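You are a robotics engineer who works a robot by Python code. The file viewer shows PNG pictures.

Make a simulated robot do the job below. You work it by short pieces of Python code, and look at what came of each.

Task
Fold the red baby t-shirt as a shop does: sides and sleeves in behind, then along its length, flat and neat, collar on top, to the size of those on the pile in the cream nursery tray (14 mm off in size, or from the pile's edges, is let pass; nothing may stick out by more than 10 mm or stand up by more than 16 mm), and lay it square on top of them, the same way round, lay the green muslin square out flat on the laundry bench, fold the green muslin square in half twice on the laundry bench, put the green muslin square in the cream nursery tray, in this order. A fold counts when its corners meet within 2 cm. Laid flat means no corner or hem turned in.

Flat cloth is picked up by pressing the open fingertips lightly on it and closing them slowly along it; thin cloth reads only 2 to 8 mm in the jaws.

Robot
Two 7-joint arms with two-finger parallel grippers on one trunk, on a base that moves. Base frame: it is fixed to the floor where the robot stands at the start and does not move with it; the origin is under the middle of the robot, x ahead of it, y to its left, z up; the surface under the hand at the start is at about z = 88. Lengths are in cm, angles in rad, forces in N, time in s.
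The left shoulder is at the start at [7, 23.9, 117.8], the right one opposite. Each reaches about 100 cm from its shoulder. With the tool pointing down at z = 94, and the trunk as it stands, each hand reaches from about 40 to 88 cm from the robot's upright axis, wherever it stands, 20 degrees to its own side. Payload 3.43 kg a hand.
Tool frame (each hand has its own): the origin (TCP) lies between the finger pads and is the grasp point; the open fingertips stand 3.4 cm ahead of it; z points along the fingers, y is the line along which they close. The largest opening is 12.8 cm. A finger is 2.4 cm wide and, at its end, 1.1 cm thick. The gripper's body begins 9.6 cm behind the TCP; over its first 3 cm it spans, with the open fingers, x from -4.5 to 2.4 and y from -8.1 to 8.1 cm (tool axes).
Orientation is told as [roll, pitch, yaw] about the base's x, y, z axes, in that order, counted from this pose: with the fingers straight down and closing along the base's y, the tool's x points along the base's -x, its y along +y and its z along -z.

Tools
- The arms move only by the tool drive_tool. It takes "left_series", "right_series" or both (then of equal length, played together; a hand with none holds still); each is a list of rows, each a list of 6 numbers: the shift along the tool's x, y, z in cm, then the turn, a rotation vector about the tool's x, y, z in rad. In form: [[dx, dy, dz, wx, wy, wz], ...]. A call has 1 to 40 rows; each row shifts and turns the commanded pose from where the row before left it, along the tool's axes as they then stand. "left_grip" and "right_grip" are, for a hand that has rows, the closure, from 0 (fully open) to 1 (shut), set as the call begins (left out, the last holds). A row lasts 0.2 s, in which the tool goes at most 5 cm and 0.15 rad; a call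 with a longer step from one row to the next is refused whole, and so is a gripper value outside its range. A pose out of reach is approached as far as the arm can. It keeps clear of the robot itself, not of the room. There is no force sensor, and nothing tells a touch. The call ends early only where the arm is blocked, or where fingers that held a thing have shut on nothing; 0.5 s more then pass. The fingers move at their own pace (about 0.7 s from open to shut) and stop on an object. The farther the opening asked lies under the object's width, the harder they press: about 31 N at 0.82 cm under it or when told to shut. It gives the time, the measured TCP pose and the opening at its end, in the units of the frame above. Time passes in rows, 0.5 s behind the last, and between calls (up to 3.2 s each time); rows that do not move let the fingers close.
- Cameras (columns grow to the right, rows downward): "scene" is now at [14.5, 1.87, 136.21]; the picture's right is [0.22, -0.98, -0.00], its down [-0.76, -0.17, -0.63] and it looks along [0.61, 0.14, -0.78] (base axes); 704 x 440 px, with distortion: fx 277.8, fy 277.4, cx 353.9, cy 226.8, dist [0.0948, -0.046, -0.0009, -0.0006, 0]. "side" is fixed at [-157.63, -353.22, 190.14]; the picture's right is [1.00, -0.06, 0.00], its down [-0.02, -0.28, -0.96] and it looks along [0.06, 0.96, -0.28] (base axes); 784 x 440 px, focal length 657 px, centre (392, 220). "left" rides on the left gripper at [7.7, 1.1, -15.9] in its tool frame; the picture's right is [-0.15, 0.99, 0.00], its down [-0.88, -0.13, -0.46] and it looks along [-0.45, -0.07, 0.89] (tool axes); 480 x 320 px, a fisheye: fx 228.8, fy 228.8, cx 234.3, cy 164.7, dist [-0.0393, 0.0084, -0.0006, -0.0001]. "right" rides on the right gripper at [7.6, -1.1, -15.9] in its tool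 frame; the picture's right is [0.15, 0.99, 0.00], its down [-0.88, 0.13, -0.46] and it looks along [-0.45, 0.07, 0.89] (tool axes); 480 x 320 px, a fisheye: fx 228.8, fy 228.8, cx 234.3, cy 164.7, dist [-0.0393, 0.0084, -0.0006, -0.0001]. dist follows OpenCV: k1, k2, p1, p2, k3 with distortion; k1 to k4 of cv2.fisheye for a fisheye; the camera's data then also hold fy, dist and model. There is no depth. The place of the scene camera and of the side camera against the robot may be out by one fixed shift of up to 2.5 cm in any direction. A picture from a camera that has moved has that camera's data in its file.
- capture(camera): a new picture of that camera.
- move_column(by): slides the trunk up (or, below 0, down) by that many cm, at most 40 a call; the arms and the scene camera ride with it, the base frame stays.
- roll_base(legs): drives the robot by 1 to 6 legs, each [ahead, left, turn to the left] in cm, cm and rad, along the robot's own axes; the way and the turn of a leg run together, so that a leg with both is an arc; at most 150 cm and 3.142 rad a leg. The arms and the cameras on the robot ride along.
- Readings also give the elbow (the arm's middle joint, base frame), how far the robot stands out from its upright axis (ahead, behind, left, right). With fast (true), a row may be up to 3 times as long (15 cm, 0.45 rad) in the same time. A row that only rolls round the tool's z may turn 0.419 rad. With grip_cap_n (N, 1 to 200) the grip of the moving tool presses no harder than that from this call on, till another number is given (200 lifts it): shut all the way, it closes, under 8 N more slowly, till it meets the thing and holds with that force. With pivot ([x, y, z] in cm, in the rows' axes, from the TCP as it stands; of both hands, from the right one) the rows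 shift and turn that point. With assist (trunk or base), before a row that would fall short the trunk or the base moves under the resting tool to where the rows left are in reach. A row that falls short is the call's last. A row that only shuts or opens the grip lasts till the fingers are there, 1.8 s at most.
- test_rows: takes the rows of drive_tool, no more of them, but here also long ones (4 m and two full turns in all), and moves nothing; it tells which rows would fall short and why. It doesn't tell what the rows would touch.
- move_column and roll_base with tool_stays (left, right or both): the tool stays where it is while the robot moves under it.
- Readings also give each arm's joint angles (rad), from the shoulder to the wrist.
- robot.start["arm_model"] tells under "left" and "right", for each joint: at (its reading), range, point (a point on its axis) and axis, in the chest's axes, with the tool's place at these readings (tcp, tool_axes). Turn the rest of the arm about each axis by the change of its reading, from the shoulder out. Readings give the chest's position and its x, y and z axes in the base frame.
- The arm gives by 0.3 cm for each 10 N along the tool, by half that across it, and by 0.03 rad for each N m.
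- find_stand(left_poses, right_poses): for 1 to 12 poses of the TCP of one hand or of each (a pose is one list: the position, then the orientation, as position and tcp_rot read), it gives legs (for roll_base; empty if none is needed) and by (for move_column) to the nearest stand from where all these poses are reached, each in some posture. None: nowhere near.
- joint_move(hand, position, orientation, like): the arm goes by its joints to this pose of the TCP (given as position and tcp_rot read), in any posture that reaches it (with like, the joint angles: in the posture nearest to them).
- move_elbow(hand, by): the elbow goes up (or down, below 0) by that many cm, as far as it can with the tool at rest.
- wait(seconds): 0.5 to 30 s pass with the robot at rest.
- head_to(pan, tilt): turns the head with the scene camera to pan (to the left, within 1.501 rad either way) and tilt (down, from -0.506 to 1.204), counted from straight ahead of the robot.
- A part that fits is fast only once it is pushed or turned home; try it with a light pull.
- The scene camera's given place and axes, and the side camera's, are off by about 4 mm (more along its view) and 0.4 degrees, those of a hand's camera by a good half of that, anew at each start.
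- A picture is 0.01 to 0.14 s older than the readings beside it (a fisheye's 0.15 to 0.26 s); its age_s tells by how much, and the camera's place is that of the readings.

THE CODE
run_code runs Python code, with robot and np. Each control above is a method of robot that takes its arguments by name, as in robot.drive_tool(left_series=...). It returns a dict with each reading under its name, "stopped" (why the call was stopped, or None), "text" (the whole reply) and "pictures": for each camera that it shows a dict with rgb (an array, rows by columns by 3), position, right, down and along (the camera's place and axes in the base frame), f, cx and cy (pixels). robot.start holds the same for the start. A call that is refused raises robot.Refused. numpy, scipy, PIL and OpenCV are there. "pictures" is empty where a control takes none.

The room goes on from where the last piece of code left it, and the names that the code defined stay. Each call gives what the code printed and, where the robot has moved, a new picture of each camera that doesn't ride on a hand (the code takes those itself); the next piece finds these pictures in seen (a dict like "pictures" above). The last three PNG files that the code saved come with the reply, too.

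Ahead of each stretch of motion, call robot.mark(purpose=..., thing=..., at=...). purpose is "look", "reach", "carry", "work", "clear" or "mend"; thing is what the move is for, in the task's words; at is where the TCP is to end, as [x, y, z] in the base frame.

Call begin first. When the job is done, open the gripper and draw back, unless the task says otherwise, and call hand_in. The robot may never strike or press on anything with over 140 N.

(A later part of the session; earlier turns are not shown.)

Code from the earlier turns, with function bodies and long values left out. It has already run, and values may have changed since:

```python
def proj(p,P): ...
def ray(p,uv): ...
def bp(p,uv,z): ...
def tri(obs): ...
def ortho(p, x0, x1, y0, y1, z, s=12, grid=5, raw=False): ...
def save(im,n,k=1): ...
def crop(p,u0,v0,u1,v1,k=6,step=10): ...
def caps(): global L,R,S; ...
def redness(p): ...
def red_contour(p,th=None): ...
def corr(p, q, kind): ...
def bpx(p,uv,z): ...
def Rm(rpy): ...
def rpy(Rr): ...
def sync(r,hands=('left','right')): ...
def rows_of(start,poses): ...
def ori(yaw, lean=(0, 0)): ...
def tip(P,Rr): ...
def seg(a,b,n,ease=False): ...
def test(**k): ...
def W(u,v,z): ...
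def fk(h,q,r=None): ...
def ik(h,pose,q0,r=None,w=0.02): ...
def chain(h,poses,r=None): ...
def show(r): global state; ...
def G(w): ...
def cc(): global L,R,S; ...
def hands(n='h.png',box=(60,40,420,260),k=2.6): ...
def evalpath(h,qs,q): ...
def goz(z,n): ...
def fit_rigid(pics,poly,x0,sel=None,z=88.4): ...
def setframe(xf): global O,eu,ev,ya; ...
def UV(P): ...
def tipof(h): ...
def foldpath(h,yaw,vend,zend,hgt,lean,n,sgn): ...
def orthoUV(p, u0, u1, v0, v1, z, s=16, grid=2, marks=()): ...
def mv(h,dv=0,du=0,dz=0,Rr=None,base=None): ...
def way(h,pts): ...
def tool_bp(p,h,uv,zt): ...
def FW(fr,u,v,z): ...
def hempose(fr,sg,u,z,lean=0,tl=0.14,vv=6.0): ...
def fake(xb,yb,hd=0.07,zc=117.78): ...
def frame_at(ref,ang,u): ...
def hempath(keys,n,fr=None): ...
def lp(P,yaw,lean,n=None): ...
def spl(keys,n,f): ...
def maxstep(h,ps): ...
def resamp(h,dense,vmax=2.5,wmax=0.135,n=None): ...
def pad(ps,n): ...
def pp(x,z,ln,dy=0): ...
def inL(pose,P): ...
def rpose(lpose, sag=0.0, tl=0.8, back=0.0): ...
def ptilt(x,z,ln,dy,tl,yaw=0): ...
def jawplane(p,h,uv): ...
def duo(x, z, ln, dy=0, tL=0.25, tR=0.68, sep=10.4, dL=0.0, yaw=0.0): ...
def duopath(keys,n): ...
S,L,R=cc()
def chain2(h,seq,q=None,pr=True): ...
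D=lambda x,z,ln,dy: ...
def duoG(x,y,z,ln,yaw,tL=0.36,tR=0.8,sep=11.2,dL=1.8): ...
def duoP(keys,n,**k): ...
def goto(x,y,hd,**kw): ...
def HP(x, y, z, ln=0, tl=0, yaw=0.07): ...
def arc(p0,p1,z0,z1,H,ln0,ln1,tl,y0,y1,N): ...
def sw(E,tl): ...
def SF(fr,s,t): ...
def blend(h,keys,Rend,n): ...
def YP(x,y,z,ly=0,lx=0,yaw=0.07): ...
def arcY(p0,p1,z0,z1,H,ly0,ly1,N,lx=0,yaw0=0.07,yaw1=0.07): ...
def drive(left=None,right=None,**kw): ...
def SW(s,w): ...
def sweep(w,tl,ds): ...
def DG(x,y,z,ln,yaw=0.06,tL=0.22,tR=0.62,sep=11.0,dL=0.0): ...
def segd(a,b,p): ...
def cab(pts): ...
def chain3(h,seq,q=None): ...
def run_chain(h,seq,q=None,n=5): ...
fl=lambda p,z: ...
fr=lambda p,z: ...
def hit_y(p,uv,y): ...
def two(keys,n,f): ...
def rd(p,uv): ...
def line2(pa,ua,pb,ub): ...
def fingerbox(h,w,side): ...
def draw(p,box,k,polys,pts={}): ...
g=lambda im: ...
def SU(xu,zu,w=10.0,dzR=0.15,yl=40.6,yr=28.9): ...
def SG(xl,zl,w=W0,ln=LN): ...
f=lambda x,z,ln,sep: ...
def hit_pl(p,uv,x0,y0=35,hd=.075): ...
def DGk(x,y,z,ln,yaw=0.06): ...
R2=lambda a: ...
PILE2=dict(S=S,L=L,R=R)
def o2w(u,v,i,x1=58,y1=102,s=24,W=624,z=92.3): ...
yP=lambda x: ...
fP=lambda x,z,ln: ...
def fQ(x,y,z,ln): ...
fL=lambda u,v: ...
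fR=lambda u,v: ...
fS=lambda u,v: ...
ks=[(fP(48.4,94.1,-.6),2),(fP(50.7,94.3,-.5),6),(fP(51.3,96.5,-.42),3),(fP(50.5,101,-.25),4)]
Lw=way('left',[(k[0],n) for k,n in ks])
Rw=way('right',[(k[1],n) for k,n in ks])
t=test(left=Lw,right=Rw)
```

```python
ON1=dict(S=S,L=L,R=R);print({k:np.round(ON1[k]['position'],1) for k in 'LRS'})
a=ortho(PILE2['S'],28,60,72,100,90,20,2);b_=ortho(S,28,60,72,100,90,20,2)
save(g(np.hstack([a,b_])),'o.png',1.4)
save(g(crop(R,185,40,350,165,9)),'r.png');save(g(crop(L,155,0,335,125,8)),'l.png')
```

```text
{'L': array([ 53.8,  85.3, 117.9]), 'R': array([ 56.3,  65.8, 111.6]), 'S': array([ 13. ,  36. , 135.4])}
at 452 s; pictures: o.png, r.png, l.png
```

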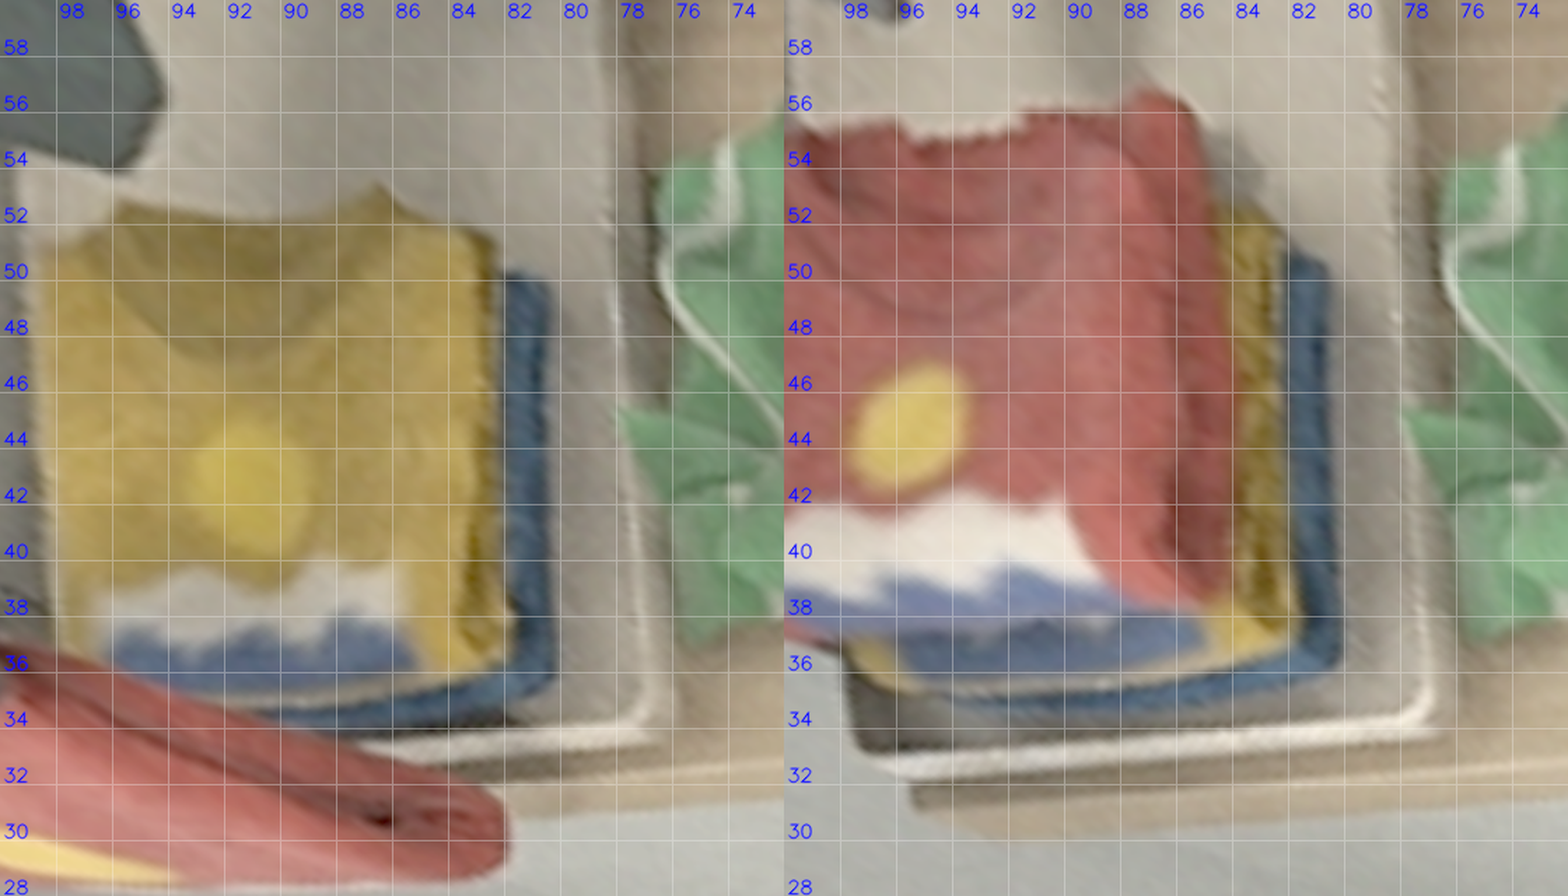

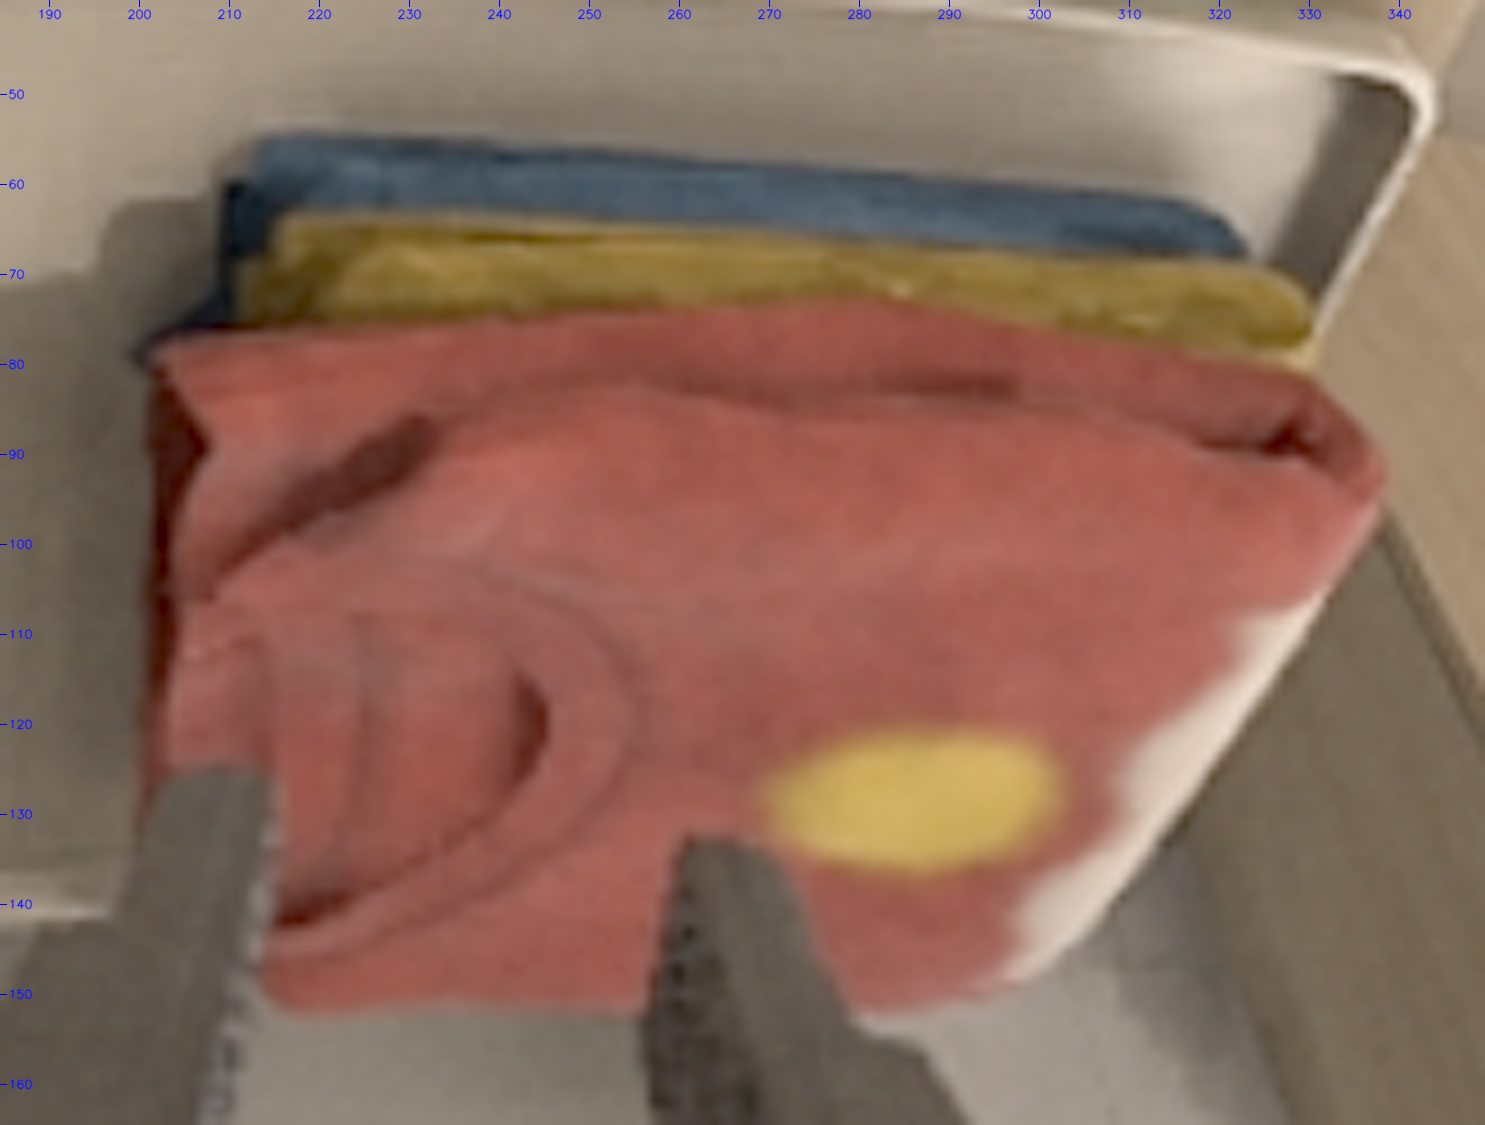

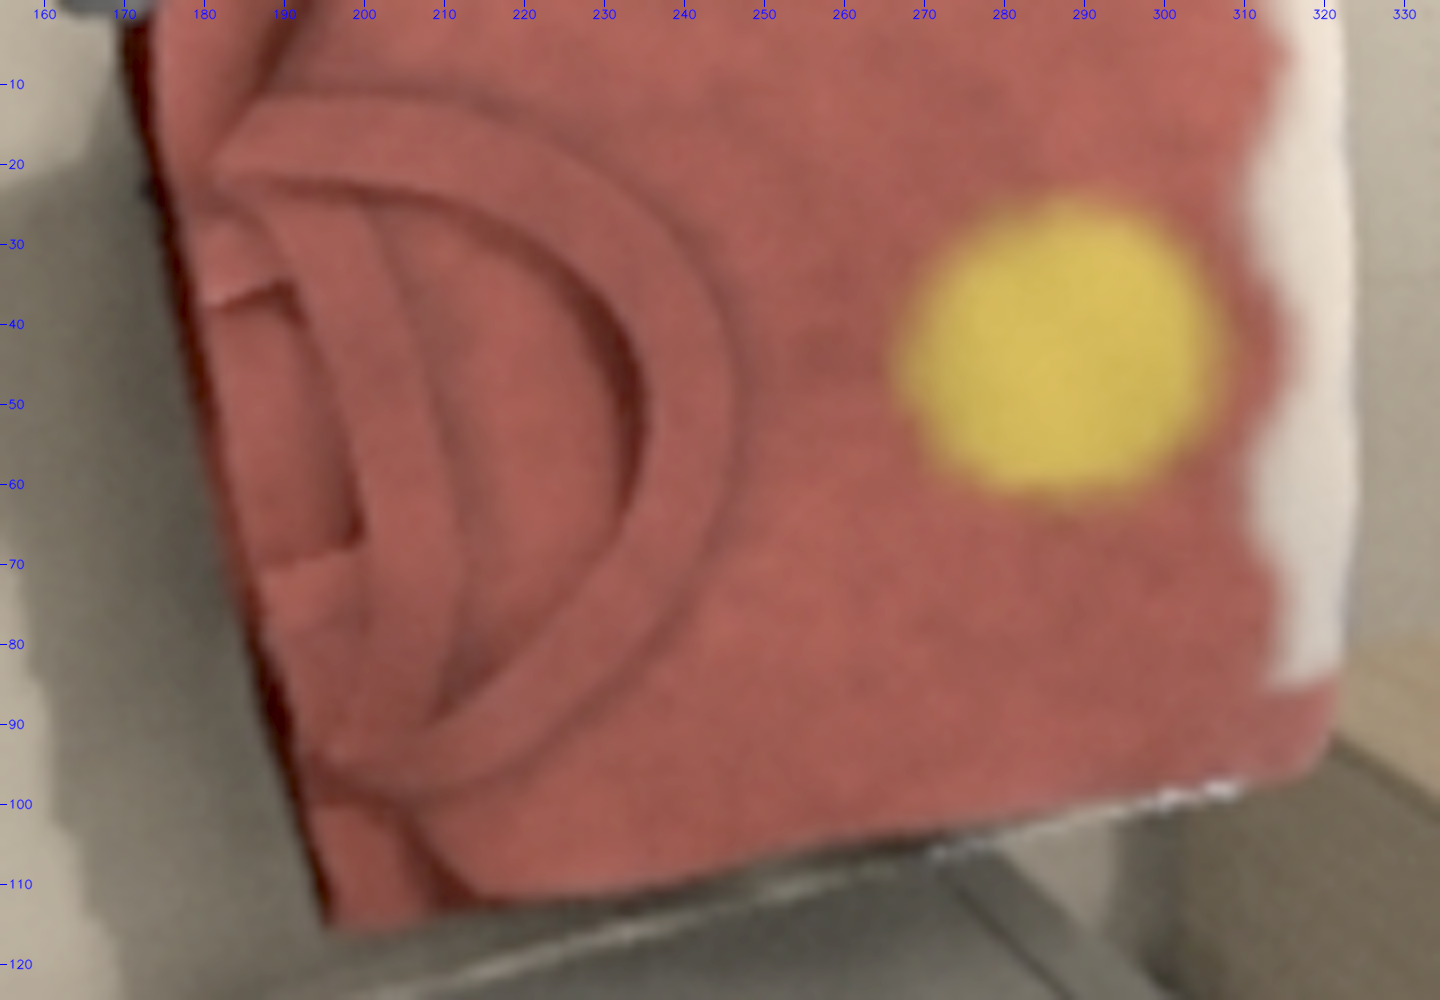

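```python
for nm,ob in dict(sun=[(L,(287,44)),(R,(286,129)),(S,(236.7,151.5))],collarR=[(L,(181,21)),(R,(208.5,106))],neckfront=[(L,(233,50)),(R,(245,120))],
   flapR=[(L,(180,38)),(R,(205,113))],hemR=[(R,(201.5,79)),(S,(296,144))],loop=[(R,(329,88)),(S,(248,176))],whiteR=[(R,(323,109)),(S,(243.5,164))],whiteL=[(L,(313,85)),(S,(208,150))],
   shR=[(R,(232,87)),(S,(285,146))],bluetip=[(R,(199,79)),(L,(172,23))]).items():
    P,e_=tri(ob);print(nm,np.round(P,2),np.round(np.array(e_),1).tolist())
for uv in [(215,54.5),(320,64),(217,64),(328,71),(283,73),(283,82),(283,86),(320,80),(320,90),(338,92),(240,82),(240,75)]:
    print(uv,[np.round(hit_y(R,uv,y),1) for y in (81.3,82)])
for nm,uv in dict(hemL=(196,116),shL=(212,111),collarL=(196,95),side=(260,106),foldL=(320,95)).items(): print(nm,[np.round(bp(L,uv,z),1) for z in (92,93,94)])
```

```text
sun [41.43 89.28 94.84] [[-0.3, 0.6], [0.7, -1.0], [-0.1, -0.6]]
collarR [52.56 85.59 94.17] [[-1.2, 0.4], [1.0, -0.1]]
neckfront [47.16 89.74 93.12] [[0.2, -0.1], [-0.2, -0.0]]
flapR [52.82 87.41 93.71] [[-0.7, 0.2], [0.6, -0.1]]
hemR [53.62 82.72 92.64] [[-0.0, 0.1], [0.1, 0.0]]
loop [37.79 81.86 93.71] [[-0.0, 0.6], [0.3, 0.3]]
whiteR [38.72 83.61 95.7 ] [[-0.0, -0.7], [-0.3, -0.4]]
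whiteL [37.73 94.51 94.95] [[-0.5, -0.5], [-0.4, -0.2]]
shR [50.32 82.94 93.78] [[0.0, 0.7], [0.2, 0.3]]
bluetip [53.37 85.68 89.3 ] [[0.9, -0.1], [-1.0, 0.3]]
(215, 54.5) [array([52. , 81.3, 89.8]), array([51.8, 82. , 88.8])]
(320, 64) [array([37.5, 81.3, 89.3]), array([36.6, 82. , 88.3])]
(217, 64) [array([52. , 81.3, 91.6]), array([51.8, 82. , 90.7])]
(328, 71) [array([36.7, 81.3, 90.7]), array([35.8, 82. , 89.7])]
(283, 73) [array([44.3, 81.3, 92.5]), array([43.8, 82. , 91.6])]
(283, 82) [array([44.9, 81.3, 94.1]), array([44.3, 82. , 93.4])]
(283, 86) [array([45.1, 81.3, 94.8]), array([44.6, 82. , 94.1])]
(320, 80) [array([39.2, 81.3, 92.9]), array([38.4, 82. , 92.1])]
(320, 90) [array([40.1, 81.3, 94.8]), array([39.4, 82. , 94.1])]
(338, 92) [array([37.1, 81.3, 94.7]), array([36.3, 82. , 94. ])]
(240, 82) [array([49.9, 81.3, 94.6]), array([49.6, 82. , 93.8])]
(240, 75) [array([49.7, 81.3, 93.4]), array([49.4, 82. , 92.6])]
hemL [array([[52.3, 97.6, 92. ]]), array([[52.3, 97.1, 93. ]]), array([[52.4, 96.6, 94. ]])]
shL [array([[50.2, 97.3, 92. ]]), array([[50.3, 96.9, 93. ]]), array([[50.5, 96.4, 94. ]])]
collarL [array([[51.9, 94.8, 92. ]]), array([[51.9, 94.4, 93. ]]), array([[52. , 94.1, 94. ]])]
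side [array([[43.8, 97.9, 92. ]]), array([[44.2, 97.4, 93. ]]), array([[44.6, 96.9, 94. ]])]
foldL [array([[34.2, 97.5, 92. ]]), array([[34.9, 97. , 93. ]]), array([[35.7, 96.6, 94. ]])]
at 452 s; pictures: none, as the robot has not moved
```

```python
robot.mark(purpose='work',thing='red baby t-shirt',at=[39.8,89.2,97.4])
yR=lambda x:89.15+0.06*(x-38)
fY=lambda x,z:YP(x,yR(x),z,0,0,0.07)
A=fY(37.9,97.2)
Lw=blend('left',[[45,93.5,101.5,.4],[39.5,90,100,.85],[37.9,yR(37.9),97.2,1]],A[1],14)
for a,b,n in [(A,fY(37.9,94.2),4),(fY(37.9,94.2),fY(39.9,93.9),7),(fY(39.9,93.9),fY(39.9,93.9),2)]: Lw+=seg(a,b,n)
t=test(left=Lw)
if 'every row' in t['text']: drive(left=Lw,lw=8.0)
cc();save(g(crop(R,185,40,350,165,9)),'r.png');save(L['rgb'],'l.png',2.5);save(g(crop(S,170,90,320,230,7)),'s.png')
```

```text
every row is in reach
t 458.1 stop=None
 left tip [39.82 89.28 94.01] err [-0.09  0.03  0.11] rerr 0.007 w 7.98 q [ 1.96  1.03 -2.04  1.74 -1.4   1.41 -2.81] elb [6.3, 94.1, 126.0]
 right tip [ 50.9   82.87 101.02] err [-0.09  0.02  0.02] rerr 0.003 w 3.79 q [ 1.56 -0.17 -1.38  0.96  1.75 -1.13 -0.1 ] elb [51.7, 34.0, 118.0]
at 458 s; pictures: scene, side, r.png, l.png, s.png
```

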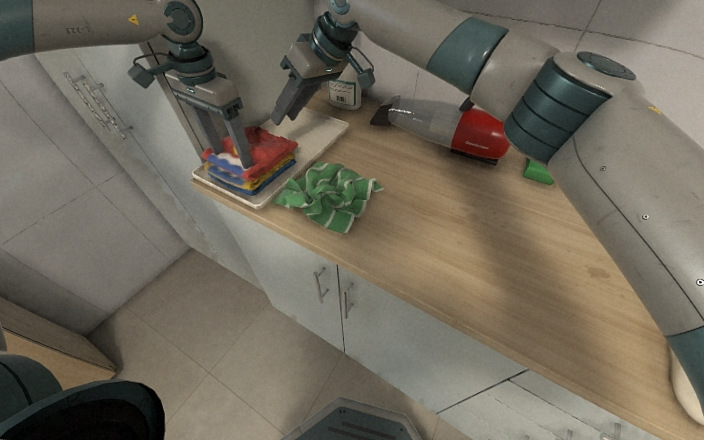

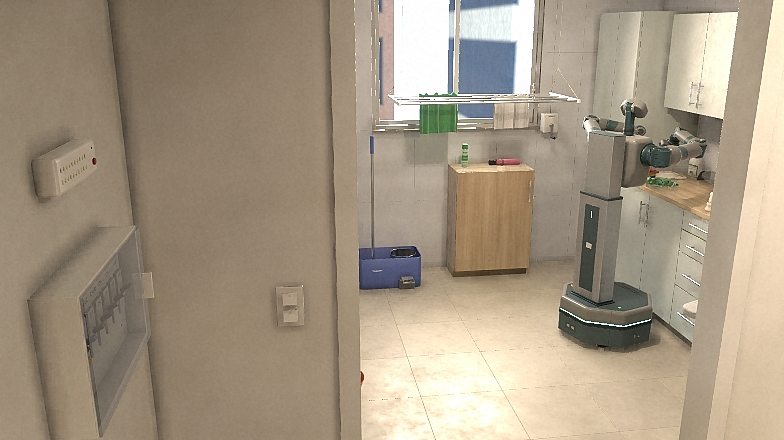

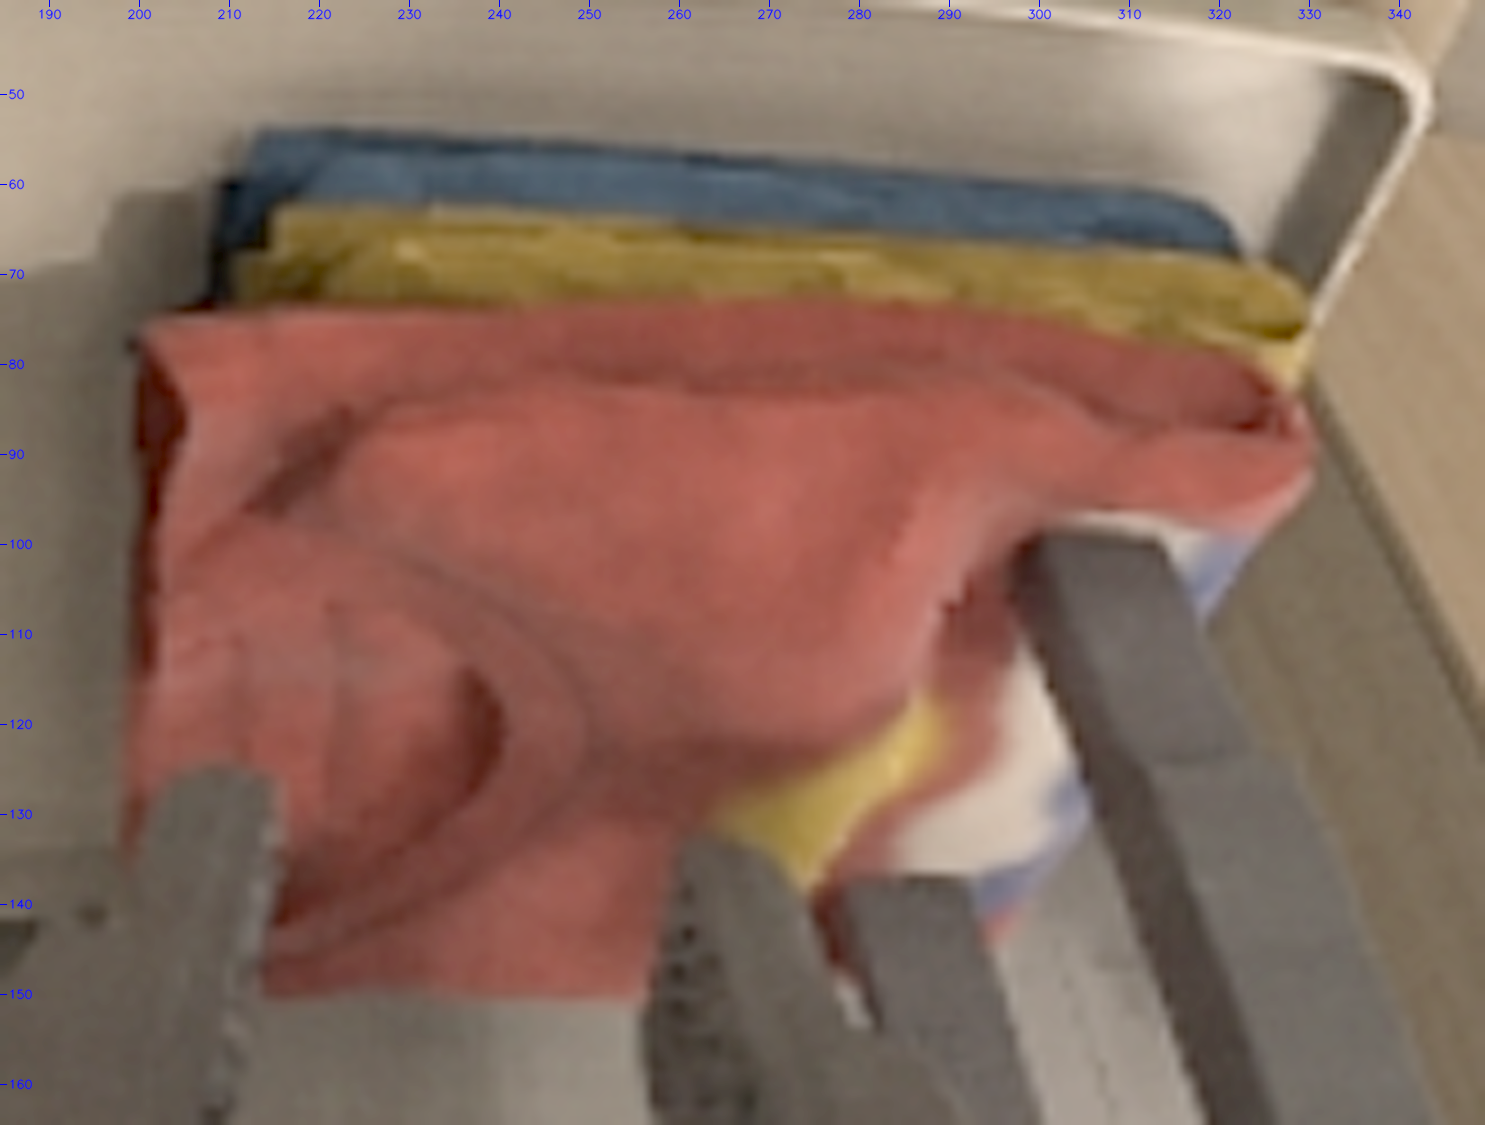

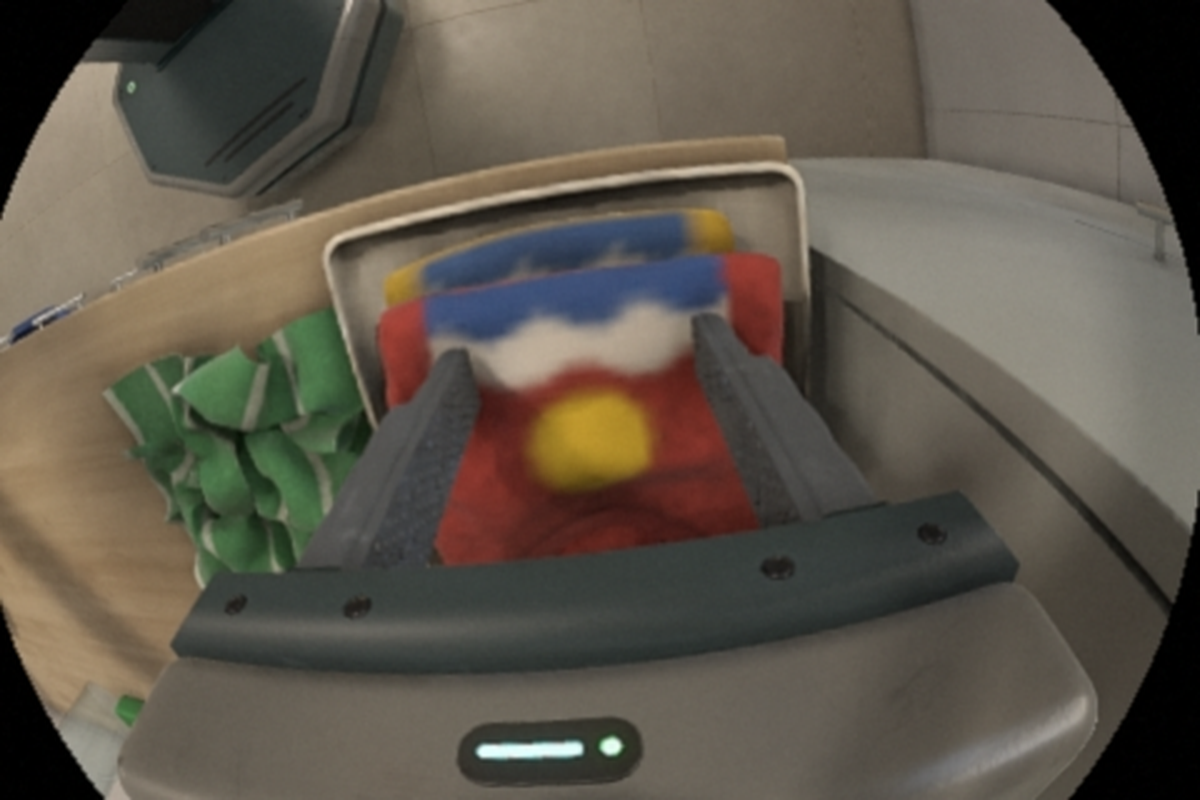

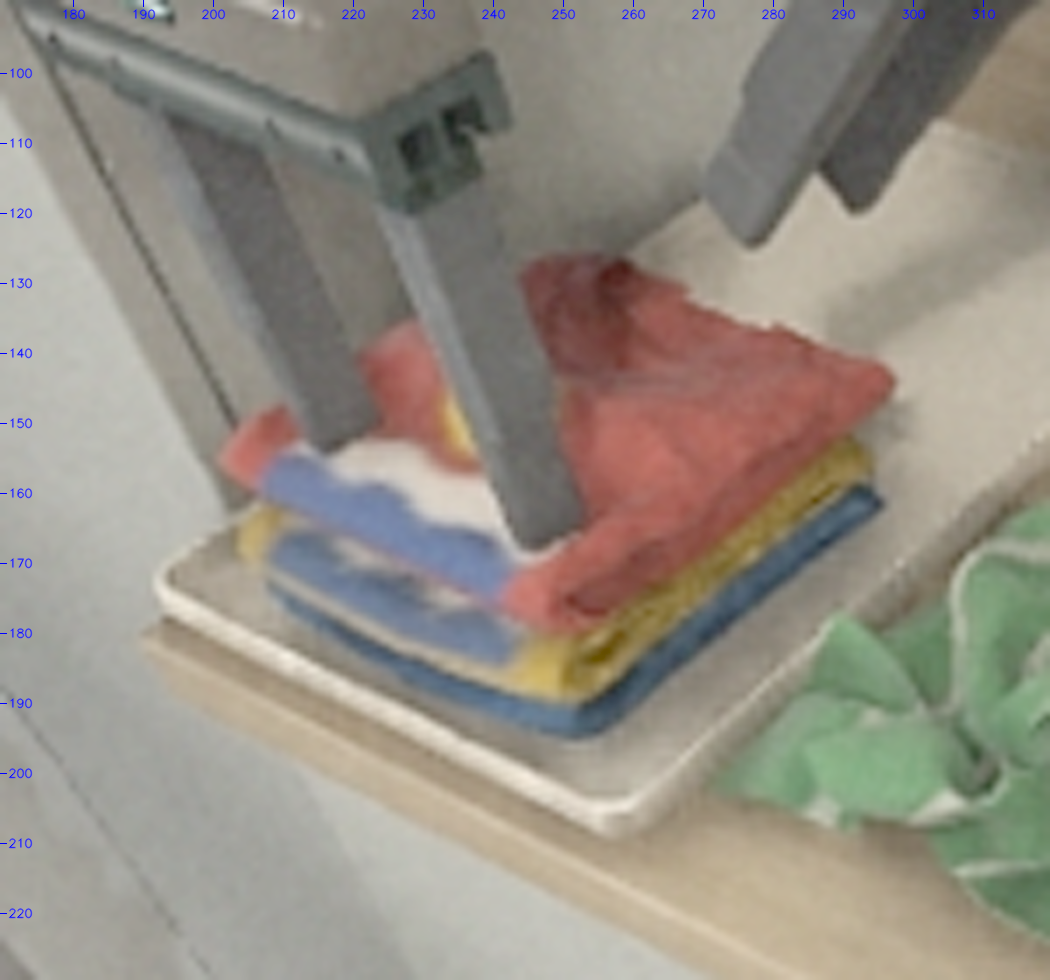

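```python
robot.mark(purpose='work',thing='red baby t-shirt',at=[44,89.5,97.4])
drive(left=way('left',[(fY(39.9,93.45),3),(fY(39.9,93.45),2)]))
Lw=way('left',[(fY(39.9,96.0),3),(fY(41.8,97.3),2)])
drive(left=Lw)
cc();save(g(crop(R,185,40,350,165,9)),'r.png');save(L['rgb'],'l.png',2.5);save(g(crop(S,170,90,320,230,7)),'s.png')
```

```text
t 459.3 stop=None
 left tip [39.85 89.26 93.67] err [-0.06  0.01  0.22] rerr 0.006 w 7.98 q [ 1.96  1.03 -2.04  1.74 -1.4   1.4  -2.81] elb [6.3, 94.1, 125.8]
 right tip [ 50.89  82.85 101.03] err [-0.1   0.    0.03] rerr 0.003 w 3.79 q [ 1.56 -0.17 -1.38  0.96  1.75 -1.13 -0.1 ] elb [51.7, 34.0, 118.0]
t 461.7 stop=None
 left tip [41.89 89.4  97.31] err [0.08 0.03 0.01] rerr 0.006 w 7.98 q [ 1.98  0.99 -2.    1.67 -1.36  1.47 -2.84] elb [7.9, 93.5, 127.2]
 right tip [ 50.91  82.88 101.01] err [-0.08  0.03  0.01] rerr 0.004 w 3.79 q [ 1.56 -0.17 -1.38  0.96  1.75 -1.13 -0.1 ] elb [51.7, 34.0, 118.0]
at 462 s; pictures: scene, side, r.png, l.png, s.png
```

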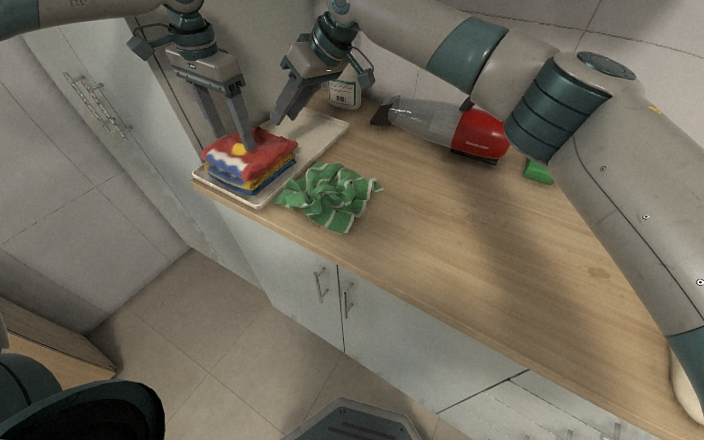

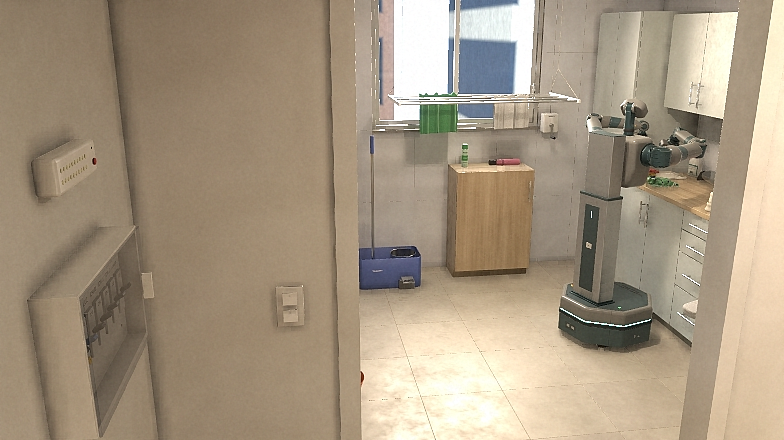

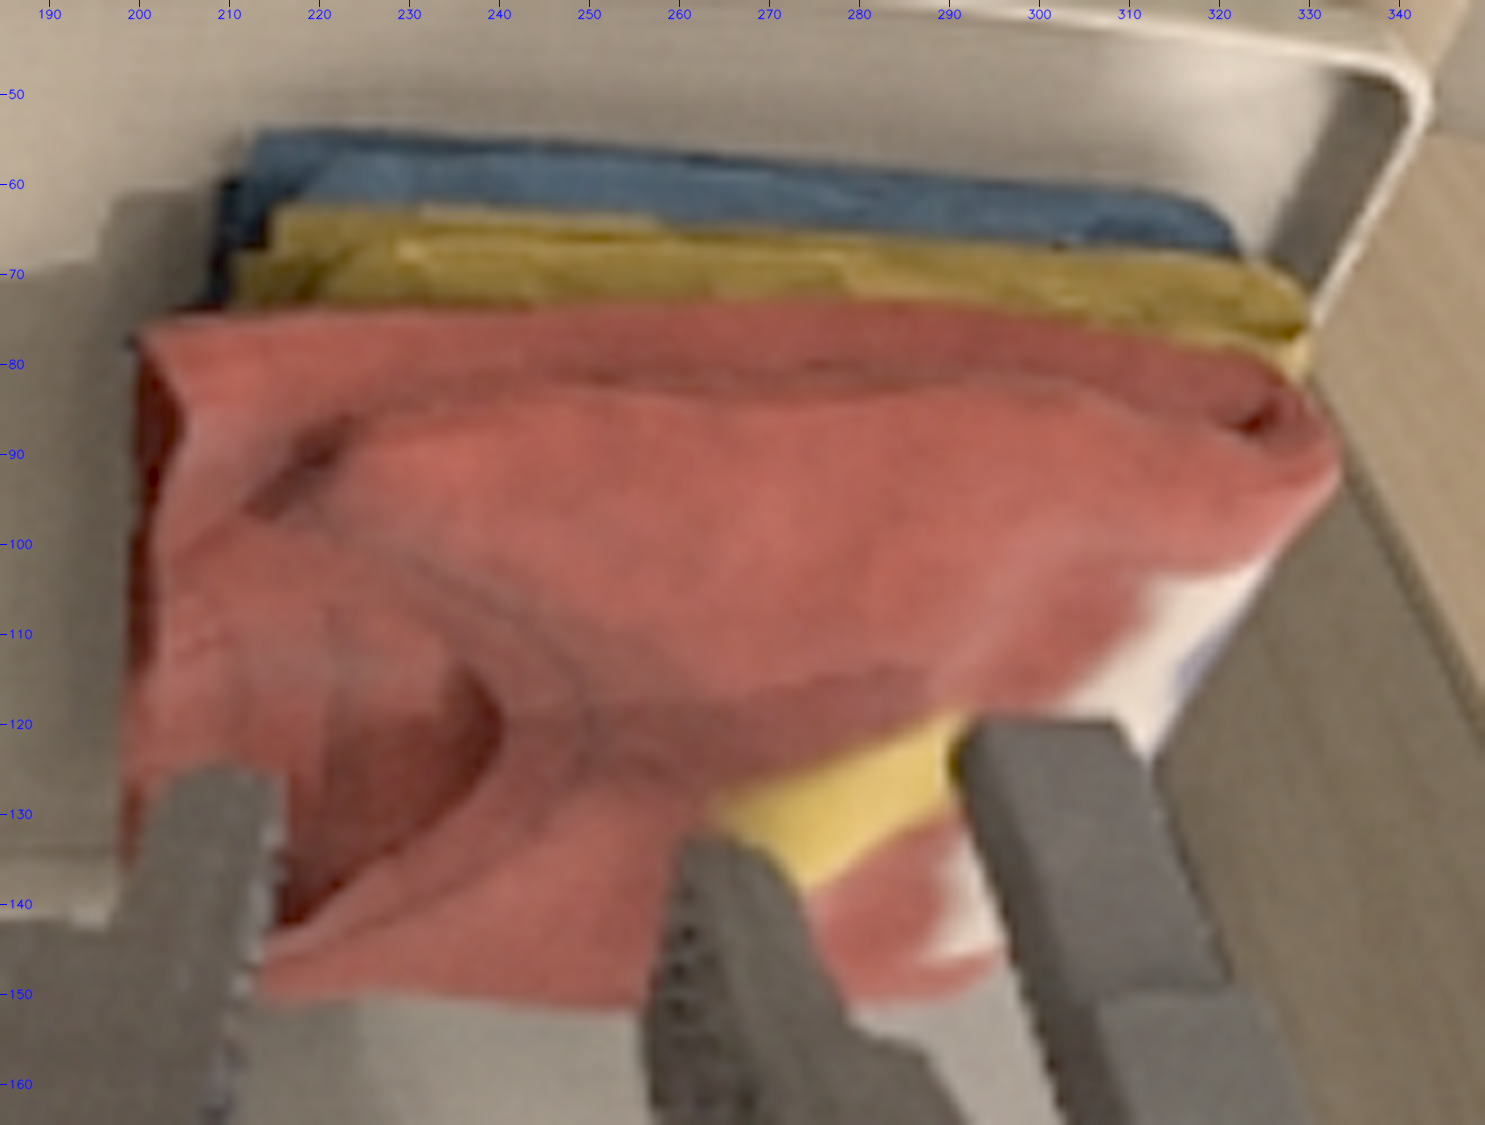

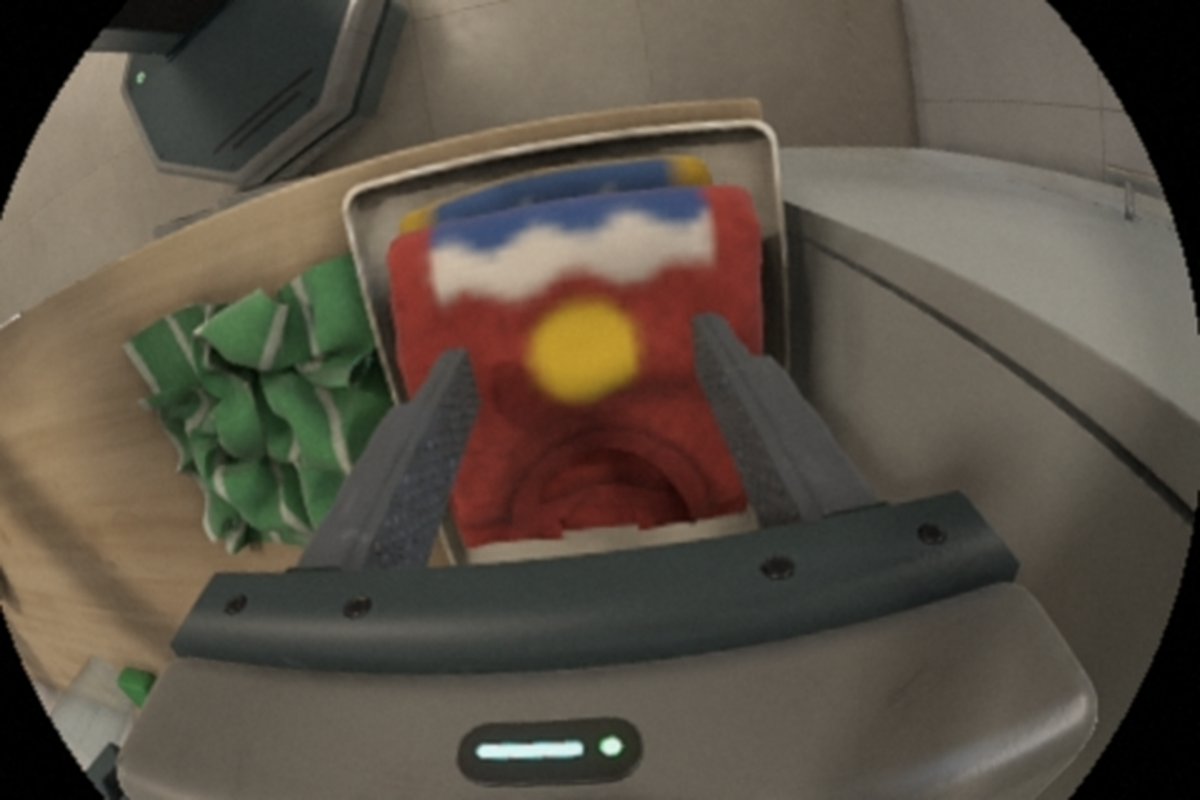

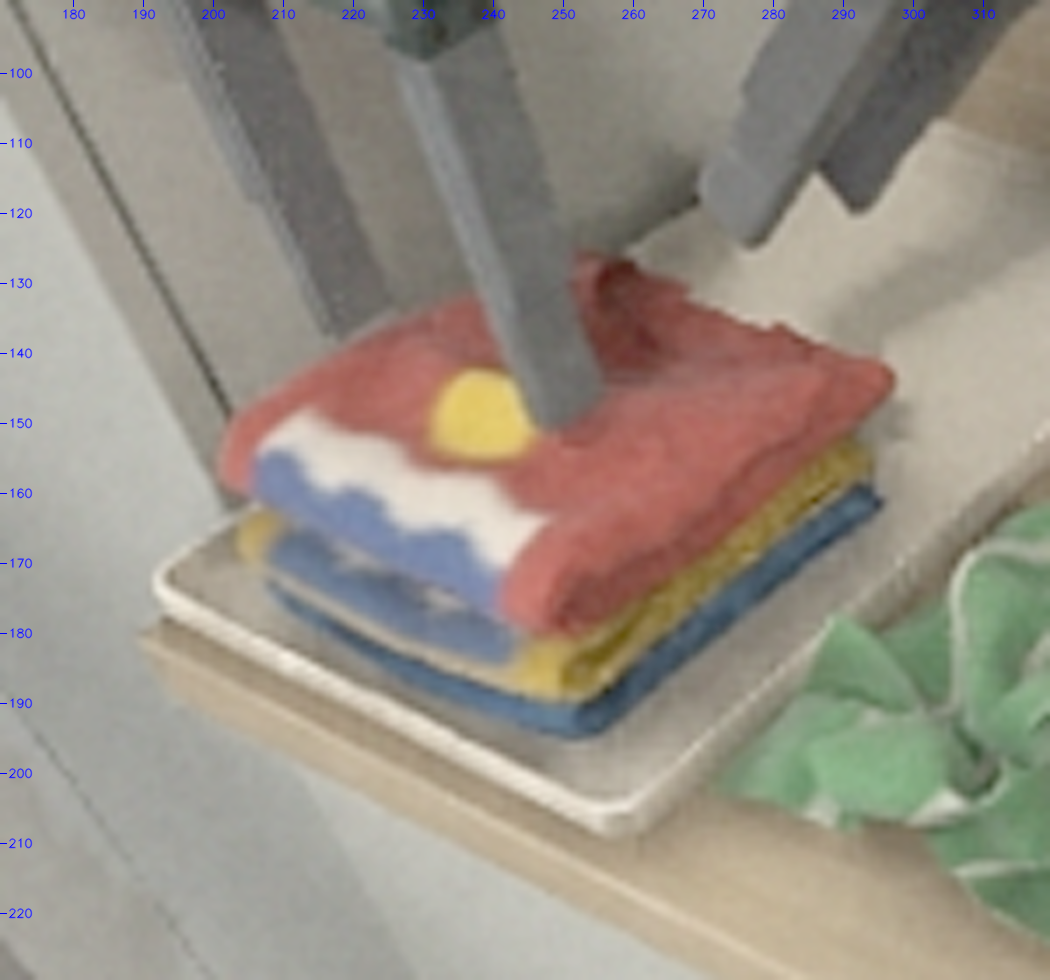

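```python
Lw=way('left',[(fY(42.8,96.0),2),(fY(43.3,94.5),4),(fY(44.7,93.9),6),(fY(44.7,93.6),2),(fY(44.7,95.5),3),(fY(44.9,97.3),2)])
drive(left=Lw)
cc();save(g(crop(R,185,40,350,165,9)),'r.png');save(g(crop(L,130,40,330,230,6)),'l.png');save(g(crop(S,170,90,320,230,7)),'s.png')
```

```text
t 466.0 stop=None
 left tip [44.94 89.57 97.27] err [ 0.02  0.02 -0.03] rerr 0.007 w 7.98 q [ 1.96  0.92 -1.99  1.58 -1.34  1.46 -2.87] elb [10.9, 92.7, 127.5]
 right tip [ 50.92  82.86 101.02] err [-0.07  0.01  0.02] rerr 0.004 w 3.79 q [ 1.56 -0.17 -1.38  0.96  1.75 -1.13 -0.1 ] elb [51.7, 34.0, 118.0]
at 466 s; pictures: scene, side, r.png, l.png, s.png
```

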